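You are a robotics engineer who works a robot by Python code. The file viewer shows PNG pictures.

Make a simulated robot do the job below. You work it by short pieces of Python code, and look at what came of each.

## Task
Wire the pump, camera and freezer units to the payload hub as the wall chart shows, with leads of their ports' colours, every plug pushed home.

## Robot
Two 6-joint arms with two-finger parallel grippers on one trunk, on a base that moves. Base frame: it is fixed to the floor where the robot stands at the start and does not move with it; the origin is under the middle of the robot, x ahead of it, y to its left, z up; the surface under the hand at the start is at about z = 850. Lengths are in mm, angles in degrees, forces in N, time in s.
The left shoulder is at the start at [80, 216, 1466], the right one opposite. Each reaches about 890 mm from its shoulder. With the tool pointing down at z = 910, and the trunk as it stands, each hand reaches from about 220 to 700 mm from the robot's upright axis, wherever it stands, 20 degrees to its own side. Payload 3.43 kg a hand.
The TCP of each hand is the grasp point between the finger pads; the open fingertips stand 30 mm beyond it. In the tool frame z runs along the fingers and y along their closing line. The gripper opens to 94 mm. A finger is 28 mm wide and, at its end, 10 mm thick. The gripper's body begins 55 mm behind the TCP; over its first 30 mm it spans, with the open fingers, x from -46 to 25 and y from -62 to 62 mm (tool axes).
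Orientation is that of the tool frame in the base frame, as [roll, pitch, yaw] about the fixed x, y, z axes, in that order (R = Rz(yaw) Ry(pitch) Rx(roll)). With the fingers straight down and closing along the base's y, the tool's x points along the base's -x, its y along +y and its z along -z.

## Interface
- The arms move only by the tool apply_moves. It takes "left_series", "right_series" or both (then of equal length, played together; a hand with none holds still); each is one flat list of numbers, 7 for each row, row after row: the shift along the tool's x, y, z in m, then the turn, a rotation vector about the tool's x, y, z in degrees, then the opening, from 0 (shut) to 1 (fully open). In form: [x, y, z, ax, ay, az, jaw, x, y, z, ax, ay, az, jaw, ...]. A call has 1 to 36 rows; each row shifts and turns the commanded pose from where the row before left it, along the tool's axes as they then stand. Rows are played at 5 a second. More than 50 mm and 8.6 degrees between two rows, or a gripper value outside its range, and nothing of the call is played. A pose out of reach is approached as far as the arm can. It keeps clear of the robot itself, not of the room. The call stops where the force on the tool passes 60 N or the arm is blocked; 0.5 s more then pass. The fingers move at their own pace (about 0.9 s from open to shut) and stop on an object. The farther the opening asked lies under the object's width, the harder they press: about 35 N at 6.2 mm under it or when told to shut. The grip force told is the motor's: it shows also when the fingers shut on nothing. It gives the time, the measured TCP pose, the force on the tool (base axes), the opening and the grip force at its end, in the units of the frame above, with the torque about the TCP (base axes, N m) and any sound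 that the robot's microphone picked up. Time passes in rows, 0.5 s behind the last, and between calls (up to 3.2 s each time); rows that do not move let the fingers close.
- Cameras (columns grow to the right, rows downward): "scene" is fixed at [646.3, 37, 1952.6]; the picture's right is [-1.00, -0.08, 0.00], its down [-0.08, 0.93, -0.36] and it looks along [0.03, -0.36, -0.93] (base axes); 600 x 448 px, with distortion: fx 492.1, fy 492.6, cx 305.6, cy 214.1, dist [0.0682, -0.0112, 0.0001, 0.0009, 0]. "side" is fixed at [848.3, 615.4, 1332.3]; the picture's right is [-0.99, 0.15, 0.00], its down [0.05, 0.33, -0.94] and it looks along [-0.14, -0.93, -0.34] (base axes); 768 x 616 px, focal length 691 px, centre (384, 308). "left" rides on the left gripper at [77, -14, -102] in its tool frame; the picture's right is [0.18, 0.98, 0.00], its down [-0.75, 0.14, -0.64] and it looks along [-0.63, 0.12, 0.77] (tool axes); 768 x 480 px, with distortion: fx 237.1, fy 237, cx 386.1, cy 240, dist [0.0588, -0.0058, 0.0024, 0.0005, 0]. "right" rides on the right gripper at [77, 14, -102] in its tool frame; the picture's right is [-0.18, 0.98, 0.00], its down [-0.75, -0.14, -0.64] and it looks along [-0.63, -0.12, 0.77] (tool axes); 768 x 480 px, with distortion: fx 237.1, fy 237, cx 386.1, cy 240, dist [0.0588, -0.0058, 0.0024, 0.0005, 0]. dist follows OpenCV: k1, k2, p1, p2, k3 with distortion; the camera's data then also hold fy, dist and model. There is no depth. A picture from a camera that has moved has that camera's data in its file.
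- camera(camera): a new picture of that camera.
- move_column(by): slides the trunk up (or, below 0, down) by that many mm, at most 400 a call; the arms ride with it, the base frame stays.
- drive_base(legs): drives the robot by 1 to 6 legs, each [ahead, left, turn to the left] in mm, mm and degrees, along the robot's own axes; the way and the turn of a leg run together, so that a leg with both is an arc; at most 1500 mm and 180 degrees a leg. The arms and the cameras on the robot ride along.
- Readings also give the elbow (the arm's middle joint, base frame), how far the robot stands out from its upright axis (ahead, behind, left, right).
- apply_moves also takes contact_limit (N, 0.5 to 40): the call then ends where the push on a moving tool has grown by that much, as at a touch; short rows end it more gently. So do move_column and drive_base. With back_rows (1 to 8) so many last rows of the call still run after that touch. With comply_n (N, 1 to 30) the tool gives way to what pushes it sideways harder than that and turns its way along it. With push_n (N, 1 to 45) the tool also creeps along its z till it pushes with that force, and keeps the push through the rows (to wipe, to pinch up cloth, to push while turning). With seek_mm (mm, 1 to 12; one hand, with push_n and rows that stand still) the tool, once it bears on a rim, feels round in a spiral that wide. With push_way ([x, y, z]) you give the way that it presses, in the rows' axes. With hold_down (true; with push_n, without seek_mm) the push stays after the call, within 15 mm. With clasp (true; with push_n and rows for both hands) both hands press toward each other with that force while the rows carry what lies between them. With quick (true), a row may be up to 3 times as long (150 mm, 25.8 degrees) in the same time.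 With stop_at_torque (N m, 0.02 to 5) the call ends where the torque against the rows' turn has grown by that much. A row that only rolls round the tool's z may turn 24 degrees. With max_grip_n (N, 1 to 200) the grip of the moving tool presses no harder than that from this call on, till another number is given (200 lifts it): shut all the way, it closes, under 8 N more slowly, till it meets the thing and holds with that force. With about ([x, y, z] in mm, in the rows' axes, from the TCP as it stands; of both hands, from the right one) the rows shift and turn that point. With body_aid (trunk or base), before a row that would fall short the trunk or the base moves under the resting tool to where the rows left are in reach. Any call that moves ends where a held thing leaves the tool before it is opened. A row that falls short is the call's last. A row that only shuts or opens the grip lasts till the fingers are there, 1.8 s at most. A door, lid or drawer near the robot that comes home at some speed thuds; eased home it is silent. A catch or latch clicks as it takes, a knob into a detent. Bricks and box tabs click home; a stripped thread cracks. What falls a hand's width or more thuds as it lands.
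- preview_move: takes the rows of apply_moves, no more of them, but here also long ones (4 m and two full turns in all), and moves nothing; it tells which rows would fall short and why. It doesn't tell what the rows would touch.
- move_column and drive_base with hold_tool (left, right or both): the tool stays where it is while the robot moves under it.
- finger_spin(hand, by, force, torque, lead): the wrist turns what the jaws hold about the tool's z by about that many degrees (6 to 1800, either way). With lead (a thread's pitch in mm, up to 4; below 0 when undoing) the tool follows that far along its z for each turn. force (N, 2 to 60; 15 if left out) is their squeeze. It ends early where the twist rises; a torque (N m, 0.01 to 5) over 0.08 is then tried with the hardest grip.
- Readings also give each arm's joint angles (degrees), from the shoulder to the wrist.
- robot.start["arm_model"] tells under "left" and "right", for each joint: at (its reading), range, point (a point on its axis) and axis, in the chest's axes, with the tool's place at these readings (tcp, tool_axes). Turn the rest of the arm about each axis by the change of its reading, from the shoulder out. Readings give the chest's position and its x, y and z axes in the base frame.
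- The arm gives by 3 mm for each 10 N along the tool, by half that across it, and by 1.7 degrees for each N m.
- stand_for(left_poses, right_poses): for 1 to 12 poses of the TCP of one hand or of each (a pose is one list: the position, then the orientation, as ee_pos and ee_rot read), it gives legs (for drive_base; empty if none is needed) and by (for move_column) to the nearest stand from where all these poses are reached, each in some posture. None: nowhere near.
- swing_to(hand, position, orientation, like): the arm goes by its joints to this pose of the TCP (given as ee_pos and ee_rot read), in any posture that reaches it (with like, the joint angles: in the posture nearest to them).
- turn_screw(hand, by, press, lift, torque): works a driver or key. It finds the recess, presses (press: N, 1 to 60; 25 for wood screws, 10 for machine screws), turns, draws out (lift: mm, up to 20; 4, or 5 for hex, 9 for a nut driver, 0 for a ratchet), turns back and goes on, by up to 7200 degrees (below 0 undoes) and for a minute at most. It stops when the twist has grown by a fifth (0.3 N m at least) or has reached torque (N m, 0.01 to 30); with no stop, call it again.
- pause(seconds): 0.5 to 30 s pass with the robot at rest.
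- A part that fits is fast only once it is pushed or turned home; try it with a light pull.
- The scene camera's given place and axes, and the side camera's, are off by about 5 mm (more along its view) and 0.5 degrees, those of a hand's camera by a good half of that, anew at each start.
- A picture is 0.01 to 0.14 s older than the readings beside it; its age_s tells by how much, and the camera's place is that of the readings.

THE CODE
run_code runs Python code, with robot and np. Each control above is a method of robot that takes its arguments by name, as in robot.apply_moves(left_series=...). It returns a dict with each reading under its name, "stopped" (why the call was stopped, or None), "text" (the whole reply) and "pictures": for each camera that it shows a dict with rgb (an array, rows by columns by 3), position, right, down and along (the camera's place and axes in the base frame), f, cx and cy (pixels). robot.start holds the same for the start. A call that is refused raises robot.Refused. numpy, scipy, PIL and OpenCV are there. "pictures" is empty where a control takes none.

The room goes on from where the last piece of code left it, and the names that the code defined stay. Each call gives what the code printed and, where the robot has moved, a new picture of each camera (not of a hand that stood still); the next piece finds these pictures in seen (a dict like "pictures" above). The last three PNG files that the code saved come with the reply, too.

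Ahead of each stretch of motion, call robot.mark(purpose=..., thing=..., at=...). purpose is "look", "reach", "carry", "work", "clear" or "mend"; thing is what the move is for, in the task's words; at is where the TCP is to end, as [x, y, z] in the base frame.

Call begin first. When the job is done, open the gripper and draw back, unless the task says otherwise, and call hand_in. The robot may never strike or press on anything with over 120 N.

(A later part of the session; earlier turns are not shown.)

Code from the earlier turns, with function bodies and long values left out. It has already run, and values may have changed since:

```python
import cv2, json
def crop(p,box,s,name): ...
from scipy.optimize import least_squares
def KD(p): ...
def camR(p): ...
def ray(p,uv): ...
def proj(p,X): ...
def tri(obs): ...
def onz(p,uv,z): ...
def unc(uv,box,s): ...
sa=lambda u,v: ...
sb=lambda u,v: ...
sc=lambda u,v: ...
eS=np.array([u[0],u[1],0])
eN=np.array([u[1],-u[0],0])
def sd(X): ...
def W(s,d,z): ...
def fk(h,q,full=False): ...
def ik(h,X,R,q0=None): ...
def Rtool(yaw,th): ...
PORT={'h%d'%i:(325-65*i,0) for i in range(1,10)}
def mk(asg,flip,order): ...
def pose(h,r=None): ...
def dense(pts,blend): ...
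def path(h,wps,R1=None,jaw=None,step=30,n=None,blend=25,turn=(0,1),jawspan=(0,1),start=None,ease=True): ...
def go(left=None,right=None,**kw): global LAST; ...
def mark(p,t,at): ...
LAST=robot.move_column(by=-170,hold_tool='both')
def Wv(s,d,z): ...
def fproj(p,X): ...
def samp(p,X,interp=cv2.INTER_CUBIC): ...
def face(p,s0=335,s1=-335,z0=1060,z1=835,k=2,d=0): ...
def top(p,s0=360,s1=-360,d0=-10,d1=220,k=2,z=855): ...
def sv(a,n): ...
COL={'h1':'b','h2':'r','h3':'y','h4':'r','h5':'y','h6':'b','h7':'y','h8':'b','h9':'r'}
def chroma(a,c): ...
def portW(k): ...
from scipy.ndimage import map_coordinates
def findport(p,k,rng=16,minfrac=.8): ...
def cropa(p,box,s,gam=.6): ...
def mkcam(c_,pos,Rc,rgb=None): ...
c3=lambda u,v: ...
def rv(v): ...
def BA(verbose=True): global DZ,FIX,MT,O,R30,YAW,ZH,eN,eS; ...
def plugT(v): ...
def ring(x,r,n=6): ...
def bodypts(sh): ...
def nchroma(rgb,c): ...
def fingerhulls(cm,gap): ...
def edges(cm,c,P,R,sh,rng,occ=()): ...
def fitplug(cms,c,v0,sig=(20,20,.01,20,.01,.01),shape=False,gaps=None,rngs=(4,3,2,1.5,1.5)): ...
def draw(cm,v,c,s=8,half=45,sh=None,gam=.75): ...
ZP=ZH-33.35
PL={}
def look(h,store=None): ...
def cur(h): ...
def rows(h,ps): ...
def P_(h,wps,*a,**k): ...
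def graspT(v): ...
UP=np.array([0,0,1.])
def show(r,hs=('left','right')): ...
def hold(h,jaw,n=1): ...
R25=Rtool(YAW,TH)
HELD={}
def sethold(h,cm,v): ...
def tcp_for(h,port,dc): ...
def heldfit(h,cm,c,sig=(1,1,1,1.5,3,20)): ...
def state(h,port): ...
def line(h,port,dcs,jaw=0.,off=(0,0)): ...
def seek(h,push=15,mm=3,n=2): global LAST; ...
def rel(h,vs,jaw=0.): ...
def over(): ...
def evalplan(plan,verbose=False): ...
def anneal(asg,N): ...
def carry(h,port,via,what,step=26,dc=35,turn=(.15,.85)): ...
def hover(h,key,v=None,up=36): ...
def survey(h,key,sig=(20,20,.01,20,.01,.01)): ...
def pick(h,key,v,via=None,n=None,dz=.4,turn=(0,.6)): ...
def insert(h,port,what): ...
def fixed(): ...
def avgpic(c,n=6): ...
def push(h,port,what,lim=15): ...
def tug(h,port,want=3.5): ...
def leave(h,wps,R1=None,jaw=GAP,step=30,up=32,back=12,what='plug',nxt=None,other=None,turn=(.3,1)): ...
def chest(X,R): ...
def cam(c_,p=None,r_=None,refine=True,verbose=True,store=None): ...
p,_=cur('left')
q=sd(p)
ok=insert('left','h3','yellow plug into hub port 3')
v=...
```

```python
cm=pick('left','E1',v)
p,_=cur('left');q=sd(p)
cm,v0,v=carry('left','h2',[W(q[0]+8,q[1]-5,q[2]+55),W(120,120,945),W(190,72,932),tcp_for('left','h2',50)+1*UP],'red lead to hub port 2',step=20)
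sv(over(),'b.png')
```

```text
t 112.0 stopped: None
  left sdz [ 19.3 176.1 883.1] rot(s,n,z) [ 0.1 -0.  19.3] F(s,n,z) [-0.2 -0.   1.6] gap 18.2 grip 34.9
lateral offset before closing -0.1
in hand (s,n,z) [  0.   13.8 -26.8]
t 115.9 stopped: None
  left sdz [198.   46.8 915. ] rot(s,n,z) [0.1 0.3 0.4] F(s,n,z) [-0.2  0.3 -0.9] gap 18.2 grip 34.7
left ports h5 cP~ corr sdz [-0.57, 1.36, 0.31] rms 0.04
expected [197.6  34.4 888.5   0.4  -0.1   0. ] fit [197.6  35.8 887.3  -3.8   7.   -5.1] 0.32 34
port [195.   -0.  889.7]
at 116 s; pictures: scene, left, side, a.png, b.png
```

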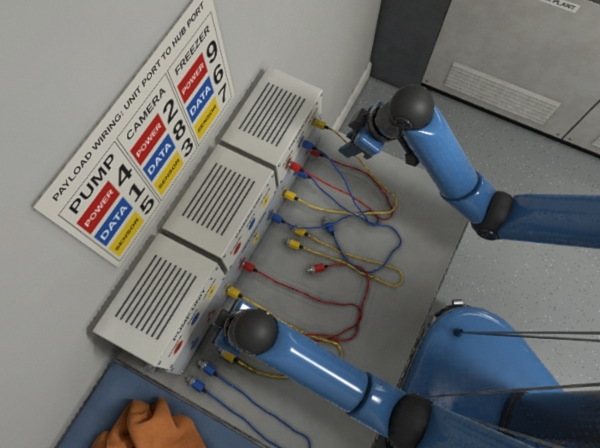

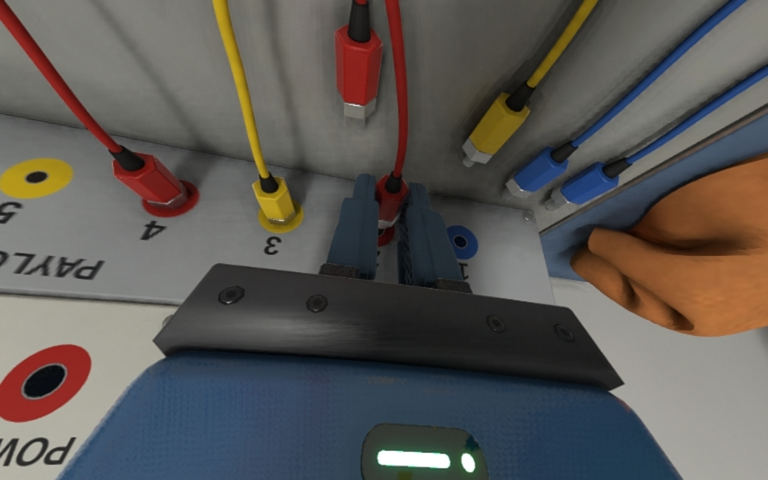

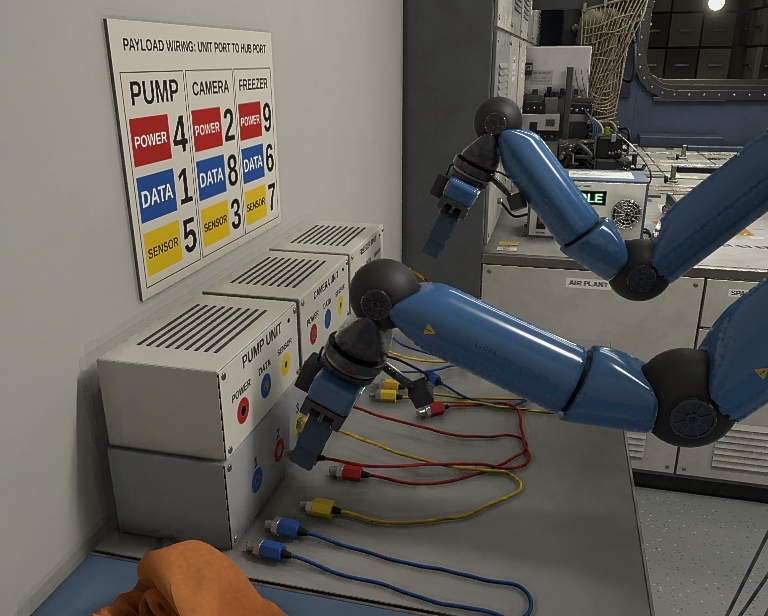

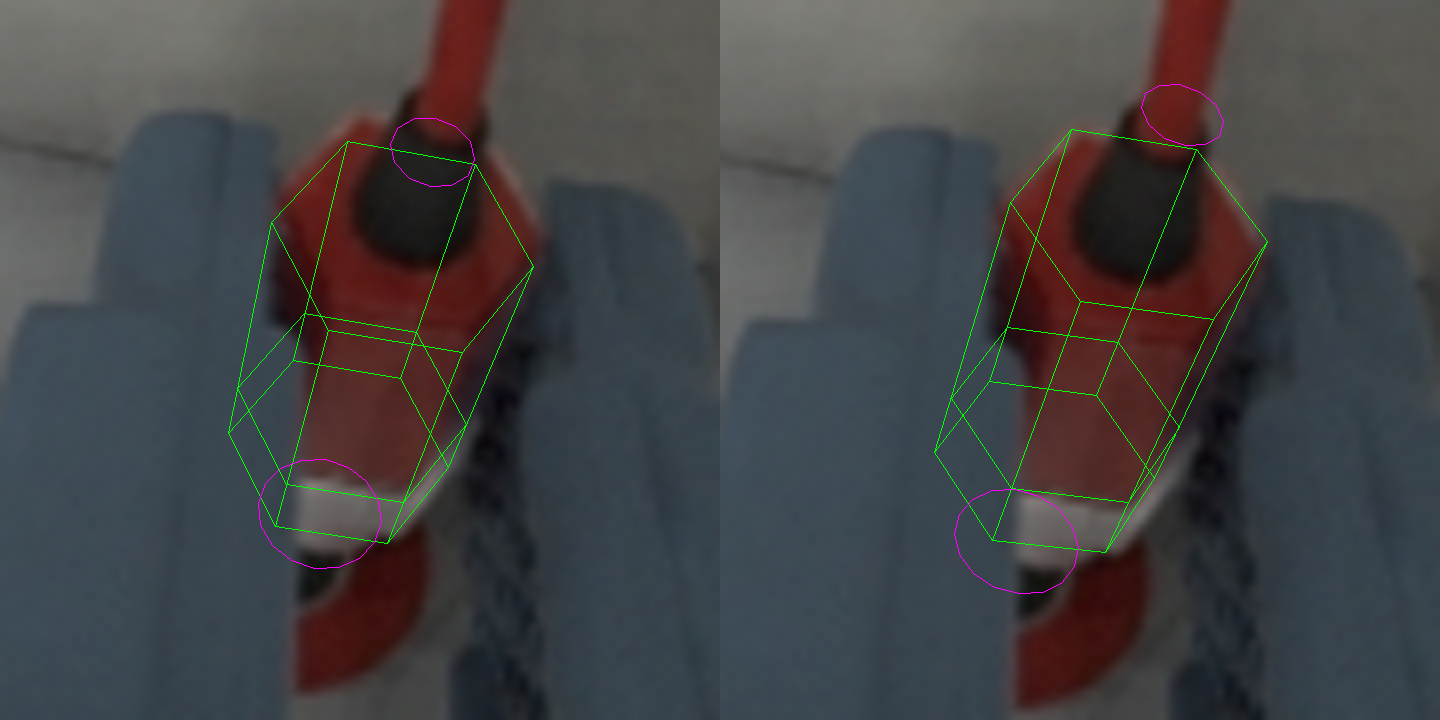

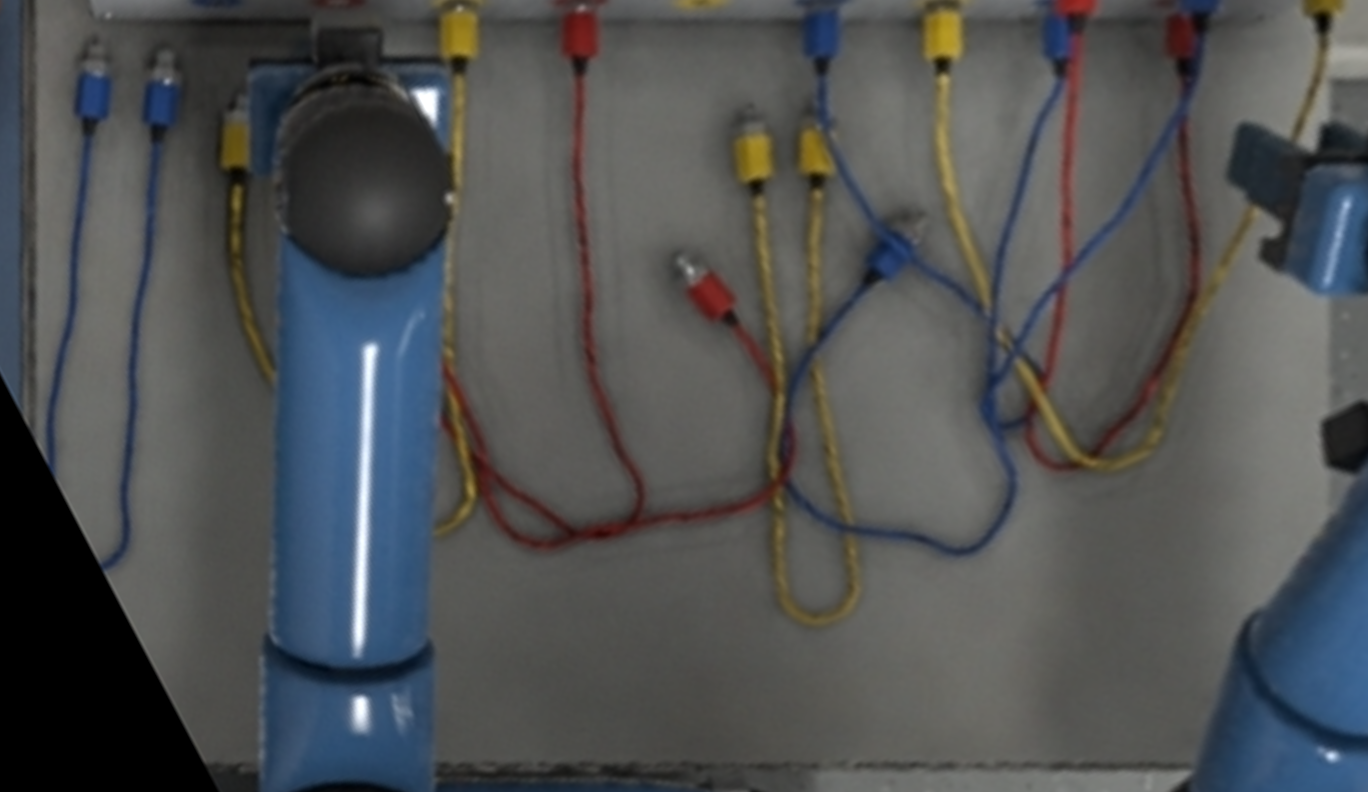

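```python
HELD['left']=R25.T@(10.8*eN-26.5*UP)
def findport(p,k,rng=16,minfrac=.8):
    c0=sd(portW(k));uv=fproj(p,portW(k));hh,ww=p['rgb'].shape[:2]
    if not(0<uv[0]<ww and 0<uv[1]<hh): return None
    kk=4;half=24;g=np.arange(-half,half,1/kk);s,z=np.meshgrid(g+c0[0],g+c0[2])
    a=samp(p,Wv(s,0,z));ch=nchroma(a,COL[k]);bad=cv2.dilate((a.sum(-1)==0).astype(np.uint8),np.ones((9,9),np.uint8))
    ch2=chroma(a,COL[k]);cx=cy=half*kk*1.;rs=np.random.RandomState(0)
    for it,w in enumerate((5.5,3.,2.6)):
        E=[];R_=np.arange(14-w,14+w,.1);m=max(6,int(len(R_)*.15))
        for an in np.linspace(0,2*np.pi,72,endpoint=False):
            co=[cy+kk*R_*np.sin(an),cx+kk*R_*np.cos(an)]
            if map_coordinates(bad,co,order=0).any(): continue
            pn=map_coordinates(ch,co,order=1);pr=map_coordinates(ch2,co,order=1)
            if it==0:
                j=np.argmin(np.gradient(np.convolve(pr,np.ones(7)/7,'same'))[6:-6])+6
                if pn[max(j-18,0)]<.55 or abs(pn[min(j+18,len(pn)-1)])>.3: continue
                rad=R_[j]
            else:
                i_,o_=pr[:m].mean(),pr[-m:].mean()
                if pn[:m].mean()<.55 or abs(pn[-m:].mean())>.22 or a[int(co[0][-2]),int(co[1][-2])].mean()<38: continue
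                rad=R_[0]+.1*np.clip((pr-o_)/(i_-o_),0,1).sum()
            E.append((cx+kk*rad*np.cos(an),cy+kk*rad*np.sin(an)))
        if len(E)<72*minfrac*.8: return None
        E=np.array(E)
        f=least_squares(lambda v:np.r_[np.hypot(E[:,0]-v[0],E[:,1]-v[1])/kk-v[2],(v[2]-14.05)*2],[cx,cy,14.],loss='cauchy',f_scale=.4 if it==0 else .15);cx,cy=f.x[:2]
    inl=abs(f.fun[:-1])<.35
    if inl.sum()<72*minfrac: return None
    ds,dz=cx/kk-half,cy/kk-half
    return fproj(p,W(c0[0]+ds,0,c0[2]+dz)),(ds,dz,f.x[2],np.std(f.fun[:-1][inl]),inl.sum())
def cam(c_,p=None,r_=None,refine=True,verbose=True,store=None):
    p=p or seen[c_];r_=r_ or LAST
    if c_ in FIX: return mkcam(c_,*FIX[c_],p['rgb'])
    pp,R=pose(c_,r_);t,Rc=MT[c_];cm=mkcam(c_,pp+R@t,Rc@R.T,p['rgb']);cm['tcp']=pp;cm['R']=R;cm['obs']={}
    if not refine: return cm
    for rep in range(2):
        o={};wt=[]
        for k in PORT:
            f=findport(cm,k,minfrac=.36)
            if f and abs(f[1][2]-14.05)<.5 and np.hypot(*f[1][:2])<(5.5,2)[rep]: o[k]=f[0];wt.append(.2 if f[1][4]>60 else .35 if f[1][4]>40 else .6)
        if not o: break
        X=np.array([portW(k) for k in o]);uv=np.array(list(o.values()));wt=np.array(wt)[:,None]
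        def mkc(x): R2=rv(x[3:])@R;return mkcam(c_,pp+x[:3]+R2@t,Rc@R2.T,p['rgb']),R2
        f=least_squares(lambda x:np.r_[((fproj(mkc(x)[0],X)-uv)/wt).ravel(),x[:3]/1.,x[3:]/.08],np.zeros(6),loss='soft_l1',f_scale=1.5)
        cm,R2=mkc(f.x);cm['tcp']=pp+f.x[:3];cm['R']=R2;cm['obs']=o
        if verbose and rep: print(c_,'ports',' '.join(k+('' if w<.3 else '~') for k,w in zip(o,wt)),'corr sdz',np.round([f.x[:3]@eS,-f.x[:3]@eN,f.x[2]],2).tolist(),'rms %.2f'%(np.sqrt((f.fun[:-6]**2).mean())*.2))
    return cm
cm=look('left')
for k in PORT:
    f=findport(cm,k,minfrac=.3)
    if f: print(k,np.round(f[1],2).tolist())
v0,v=heldfit('left',cm,'r');sv(draw(cm,v0,'r'),'b.png')
def rings(cm,s0,s1,z0=1030,z1=860):
    a=face(cm,s0=s0,s1=s1,z0=z0,z1=z1,k=4).copy()
    for k in PORT:
        q=sd(portW(k));cv2.circle(a,(int(round((s0-q[0])*4)),int(round((z0-q[2])*4))),56,(0,255,0),1)
    return a
sv(rings(cm,300,-30),'a.png')
```

```text
left ports h1~ h3~ h4~ h5~ cP~ corr sdz [-0.5, 1.54, 0.23] rms 0.07
h1 [-0.08, 0.09, 14.04, 0.07, 48.0]
h3 [-0.04, 0.05, 14.18, 0.08, 49.0]
h4 [0.12, -0.1, 14.37, 0.09, 52.0]
h5 [0.01, 0.01, 14.15, 0.04, 56.0]
cP [-0.04, -0.01, 14.1, 0.03, 53.0]
expected [197.6  37.6 888.7   0.4  -0.1   0. ] fit [197.5  37.8 888.7  -3.2   3.3  -4.8] 0.35 33
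at 116 s; pictures: b.png, a.png
```

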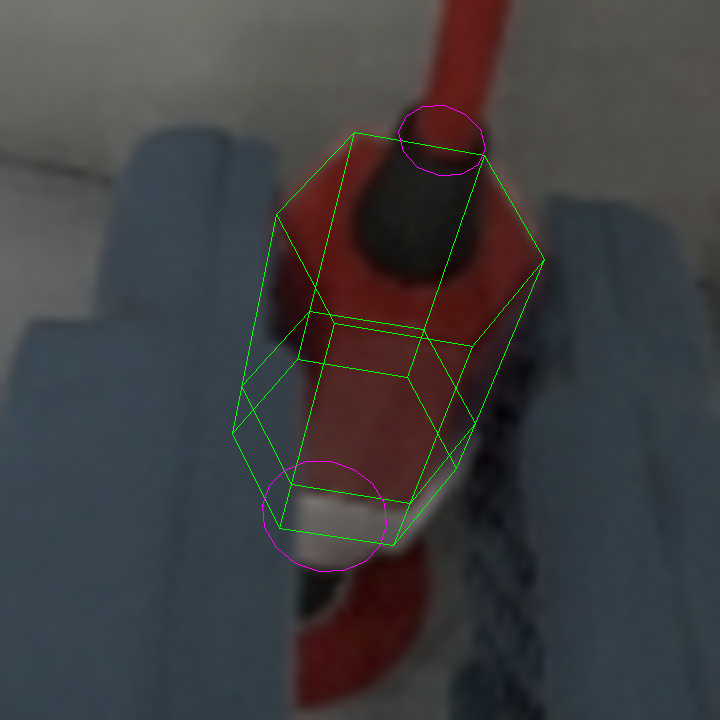

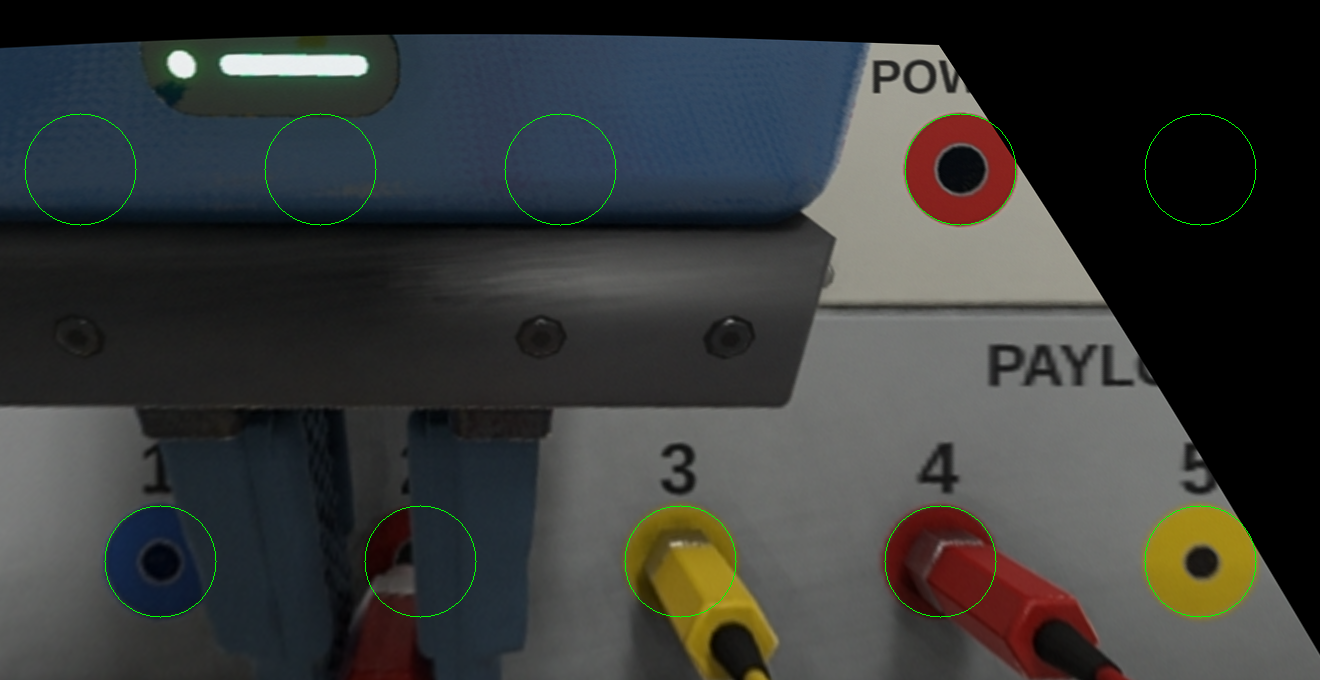

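```python
ok=insert('left','h2','red plug into hub port 2')
ct=avgpic('scene');f=fitplug([ct],'r',[-14,156,ZP,41,0,0]);print(f);PL['E2']=f[0][:6]
hp,Rg=hover('left','E2');q_,e_=ik('left',*chest(*graspT(PL['E2'])[:2]),LAST['left_joint angles']);print(q_,e_)
if ok and e_<.1:
    leave('left',[W(90,120,965),W(-10,165,950),hp],Rg,what='red plug in hub port 2',nxt='red lead for the camera, unit end',step=34,turn=(.2,.95))
    cm,v=survey('left','E2')
```

```text
t 118.3 stopped: stopped in row 9 (left hand): the force on the tool changed by as much as was asked; the commanded pose now lies on the row's line, as far along as the tool got
  left sdz [195.4  28.4 916.9] rot(s,n,z) [ 0.3 -0.1 -0. ] F(s,n,z) [ 0.4 -4.1  0.4] gap 18.2 grip 35.2
   ['heard: snap', "stopped in row 9 (left hand): the force on the tool changed by as much as was asked; the commanded pose now lies on the row's line, as far along as the tool got"]
left ports h1 h3~ h4~ h5~ cP~ corr sdz [-0.55, 1.05, -0.31] rms 0.07
plug centre rel. port (s,d,z) [-0.2 18.8  0.4]
t 119.2 stopped: None
  left sdz [195.5  28.8 916.6] rot(s,n,z) [-0.2 -0.  -0.2] F(s,n,z) [1.7 3.3 1. ] gap 18.2 grip 35.1
left ports h1 h3~ h4~ h5~ cP~ corr sdz [-0.59, 0.99, -0.32] rms 0.07
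plug centre rel. port (s,d,z) [-0.2 18.9  0.2]
pull 3.3 N, moved 0.3 mm HOLDS
(array([-14.7, 155.6, 856.3,  40.6,  -0. ,   0. ,   9.3,  21.5]), 0.1580621772462478, 19)
[-31.8  30.7   0.   77.6 -24.1 -99.4  66.7] 1.5891436852236508e-13
t 120.6 stopped: None
  left sdz [194.5  28.7 915.3] rot(s,n,z) [-0.2 -0.  -0.2] F(s,n,z) [-0.1  0.5  0.3] gap 28.1 grip 0.0
t 123.6 stopped: None
  left sdz [-24.7 171.4 918.8] rot(s,n,z) [ 0.  -0.2 40.3] F(s,n,z) [-0.2  0.3  0.4] gap 28.1 grip 0.0
left ports h5 h6~ h7~ corr sdz [-2.54, 0.5, 0.83] rms 0.07
E2 was [-14.7 155.6 856.3  40.6] now [-13.8 155.5 856.3  38.6] 0.28 78
at 124 s; pictures: scene, left, side, a.png, b.png
```

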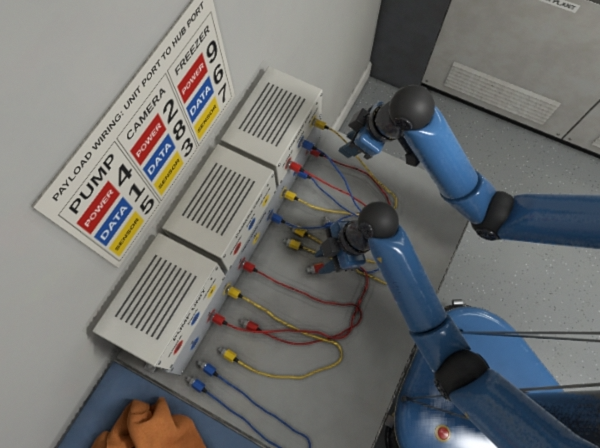

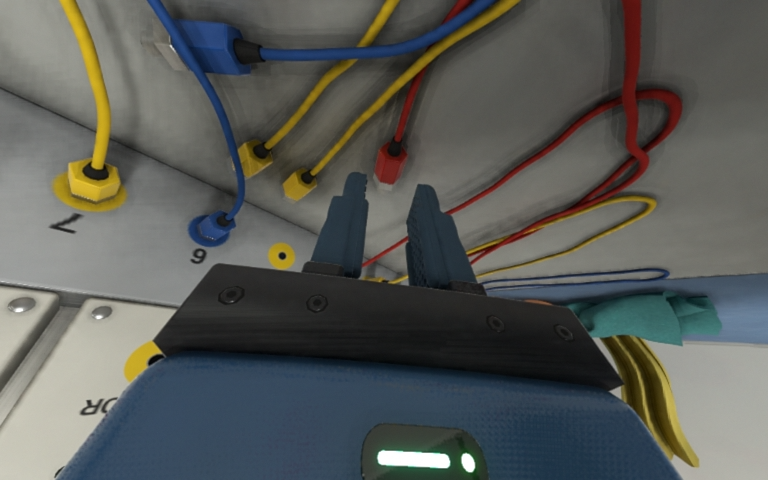

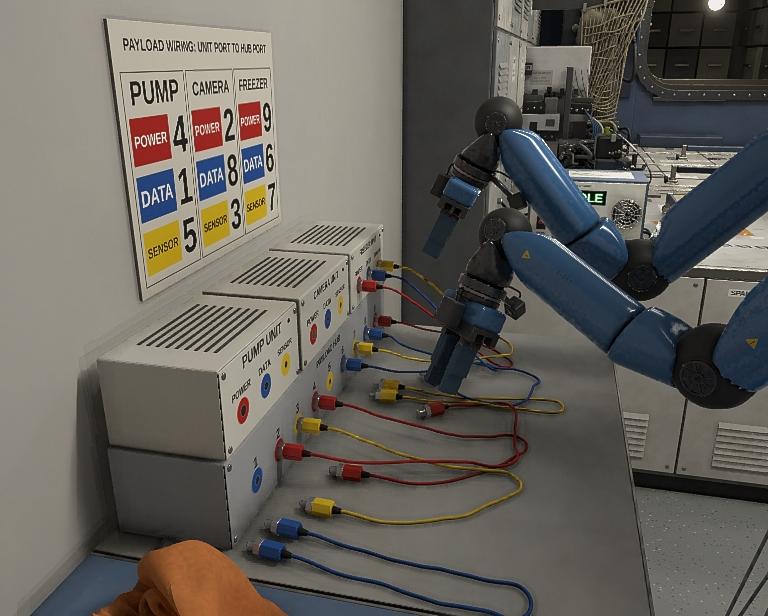

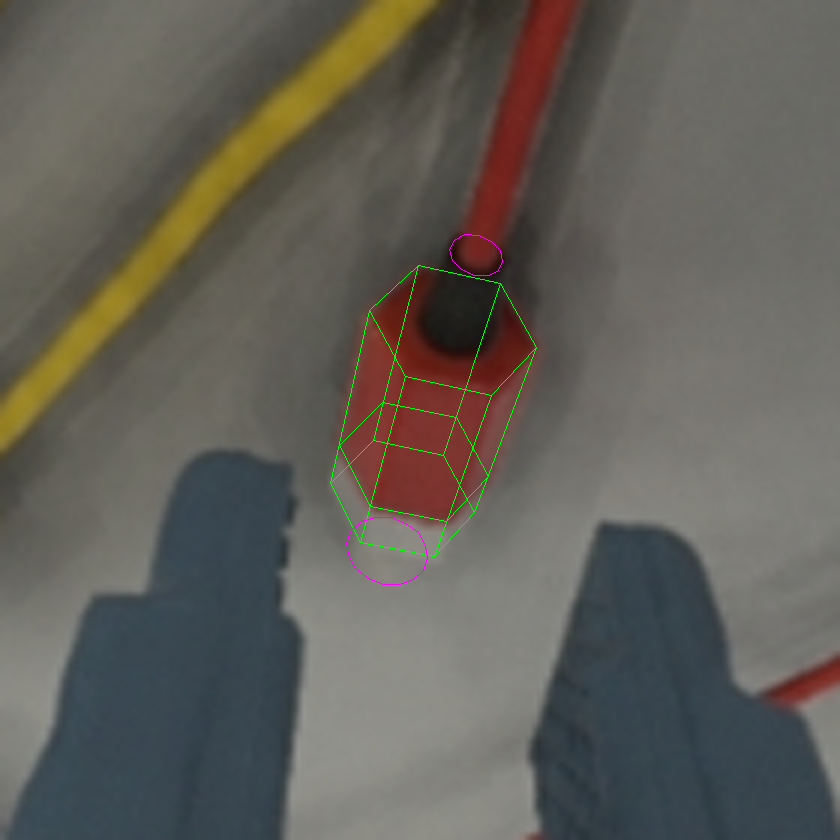

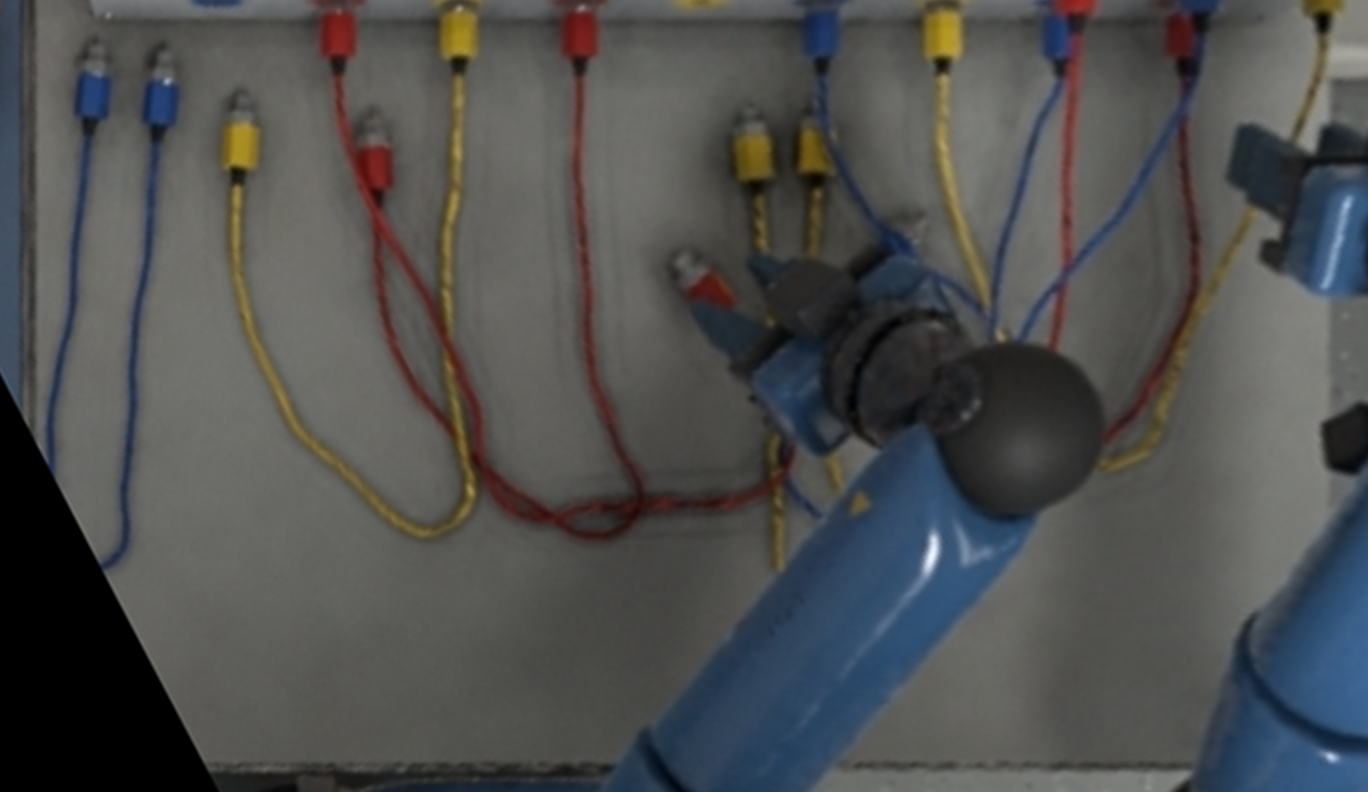

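```python
cm=pick('left','E2',v)
p,_=cur('left');q=sd(p)
cm,v0,v=carry('left','cP',[W(q[0]+12,q[1]-15,q[2]+55),W(45,85,1005),tcp_for('left','cP',52)],'red lead to the camera power port',step=20)
sv(over(),'b.png')
```

```text
t 125.6 stopped: None
  left sdz [-17.1 161.2 884.4] rot(s,n,z) [ 0.2  0.3 38.9] F(s,n,z) [ 0.3 -1.3  1.1] gap 18.2 grip 35.1
left ports h6~ h7~ corr sdz [-1.07, 1.12, -0.5] rms 0.08
lateral offset before closing -1.0
in hand (s,n,z) [ -0.    8.1 -27.6]
t 128.7 stopped: None
  left sdz [  63.4   42.  1013.9] rot(s,n,z) [-0.2 -0.4 -0. ] F(s,n,z) [-0.1  0.  -0.4] gap 18.1 grip 34.8
left ports h1 h2~ h3~ h4~ h5 h6~ h7~ h8~ pP pD pS cD cS corr sdz [-1.25, 0.97, 0.28] rms 0.07
expected [ 62.   34.8 986.6  -0.    0.1   0. ] fit [ 61.8  34.7 986.5  -4.    4.4  -8.2] 0.49 37
port [ 60.   -0.  987.7]
at 130 s; pictures: scene, left, side, a.png, b.png
```

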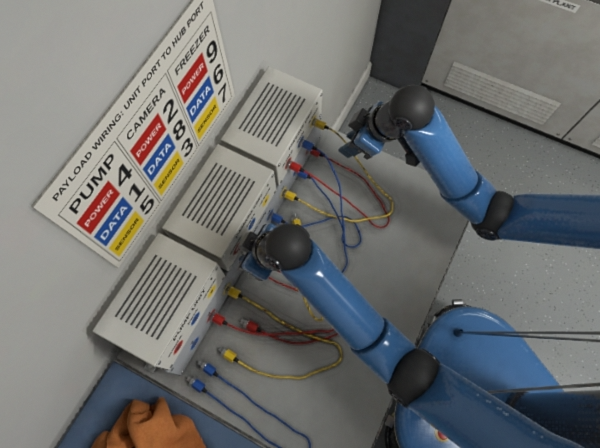

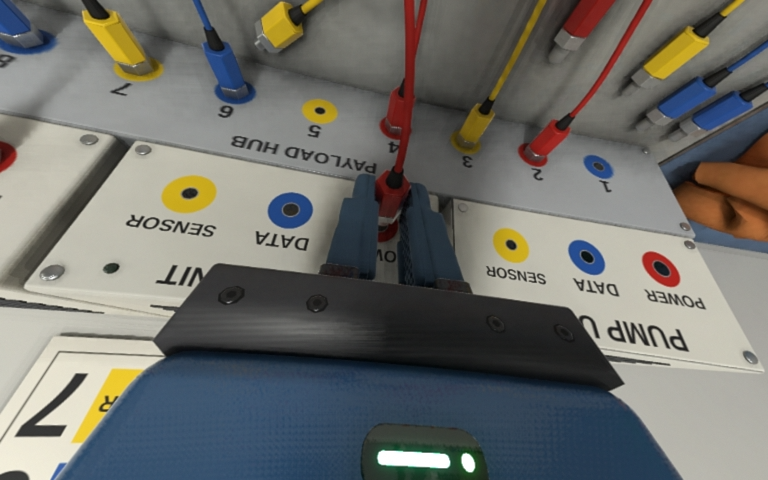

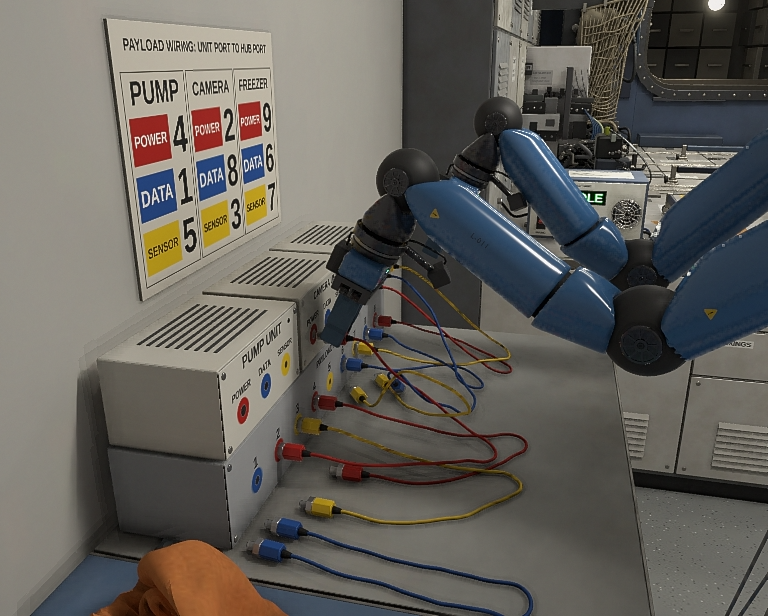

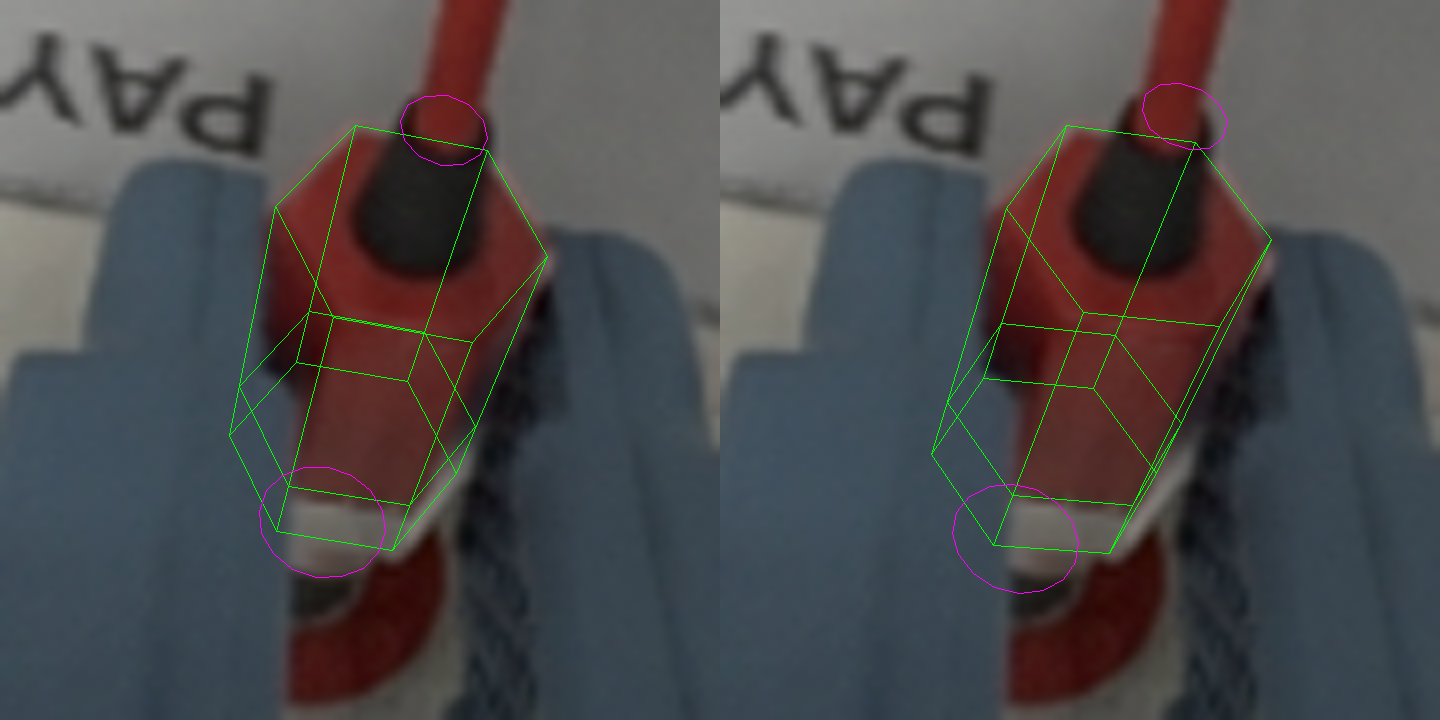

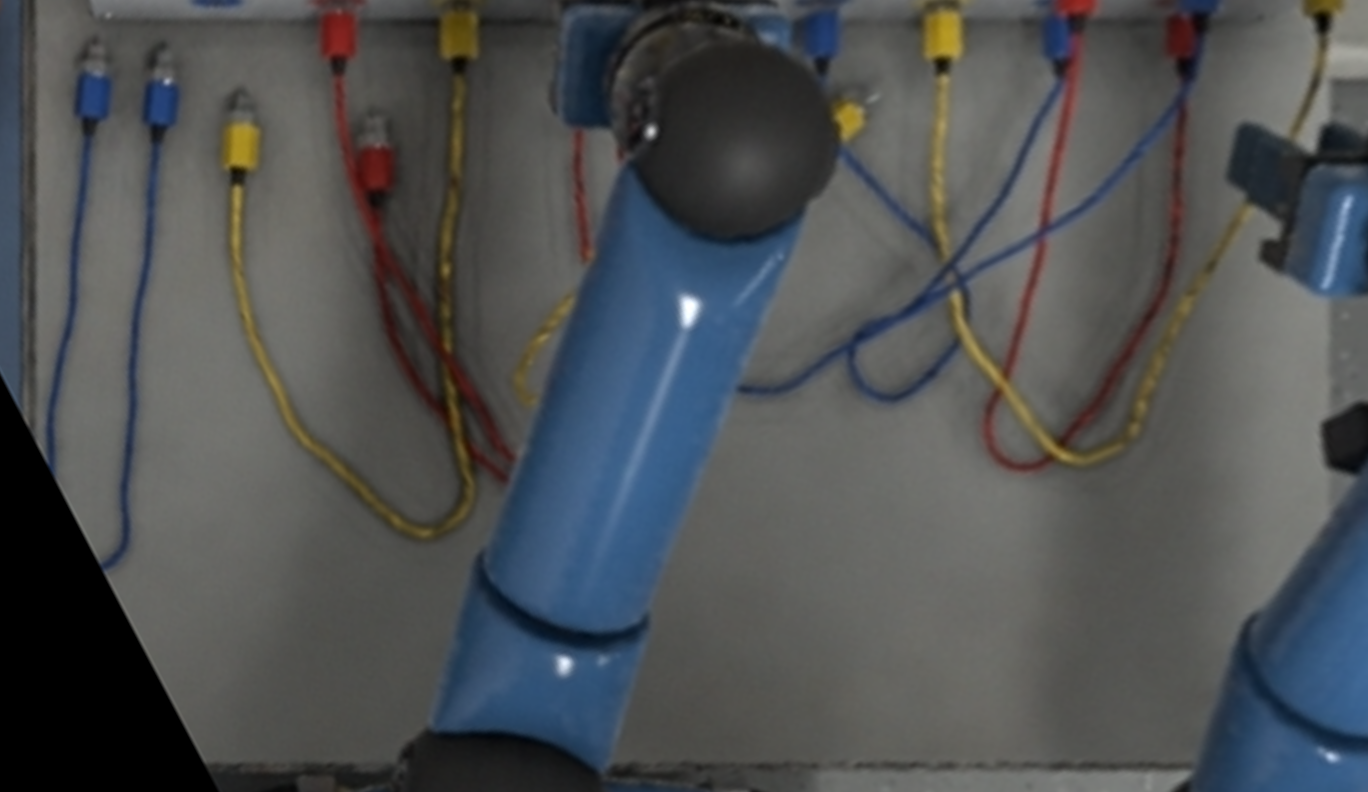

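```python
HELD['left']=HELD['left']+R25.T@(.3*eN+.1*UP)
ok=insert('left','cP','red plug into the camera power port')
cs=avgpic('side');sv(cropa(cs,(300,310,540,490),6,.8),'b.png')
cr=look('right');sv(cropa(cr,(460,0,720,200),5,.8),'c.png')
```

```text
t 132.0 stopped: stopped in row 9 (left hand): the force on the tool changed by as much as was asked; the commanded pose now lies on the row's line, as far along as the tool got
  left sdz [  60.5   29.1 1015. ] rot(s,n,z) [0.6 0.2 0. ] F(s,n,z) [ 1.5 -3.1 -0.8] gap 18.1 grip 34.9
   ['heard: snap', "stopped in row 9 (left hand): the force on the tool changed by as much as was asked; the commanded pose now lies on the row's line, as far along as the tool got"]
left ports h1 h2~ h3~ h4~ h5 h6~ h7~ pP pD pS cD cS corr sdz [-0.68, -1.12, 0.57] rms 0.07
plug centre rel. port (s,d,z) [-0.1 19.9  0.3]
t 132.9 stopped: None
  left sdz [  60.2   29.4 1014.7] rot(s,n,z) [0.1 0.6 0.3] F(s,n,z) [3.3 1.3 0.6] gap 18.1 grip 35.1
left ports h1 h2~ h3~ h4~ h5 h6~ h7~ pP pD pS cD cS corr sdz [-0.77, -1.21, 0.51] rms 0.07
plug centre rel. port (s,d,z) [-0.3 19.9  0. ]
pull 1.3 N, moved 0.2 mm CHECK
right ports h3~ h4~ h5 h6~ h7~ h8~ h9~ cD cS fP~ corr sdz [0.64, 0.61, -0.32] rms 0.06
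at 133 s; pictures: scene, left, side, a.png, b.png, c.png
```

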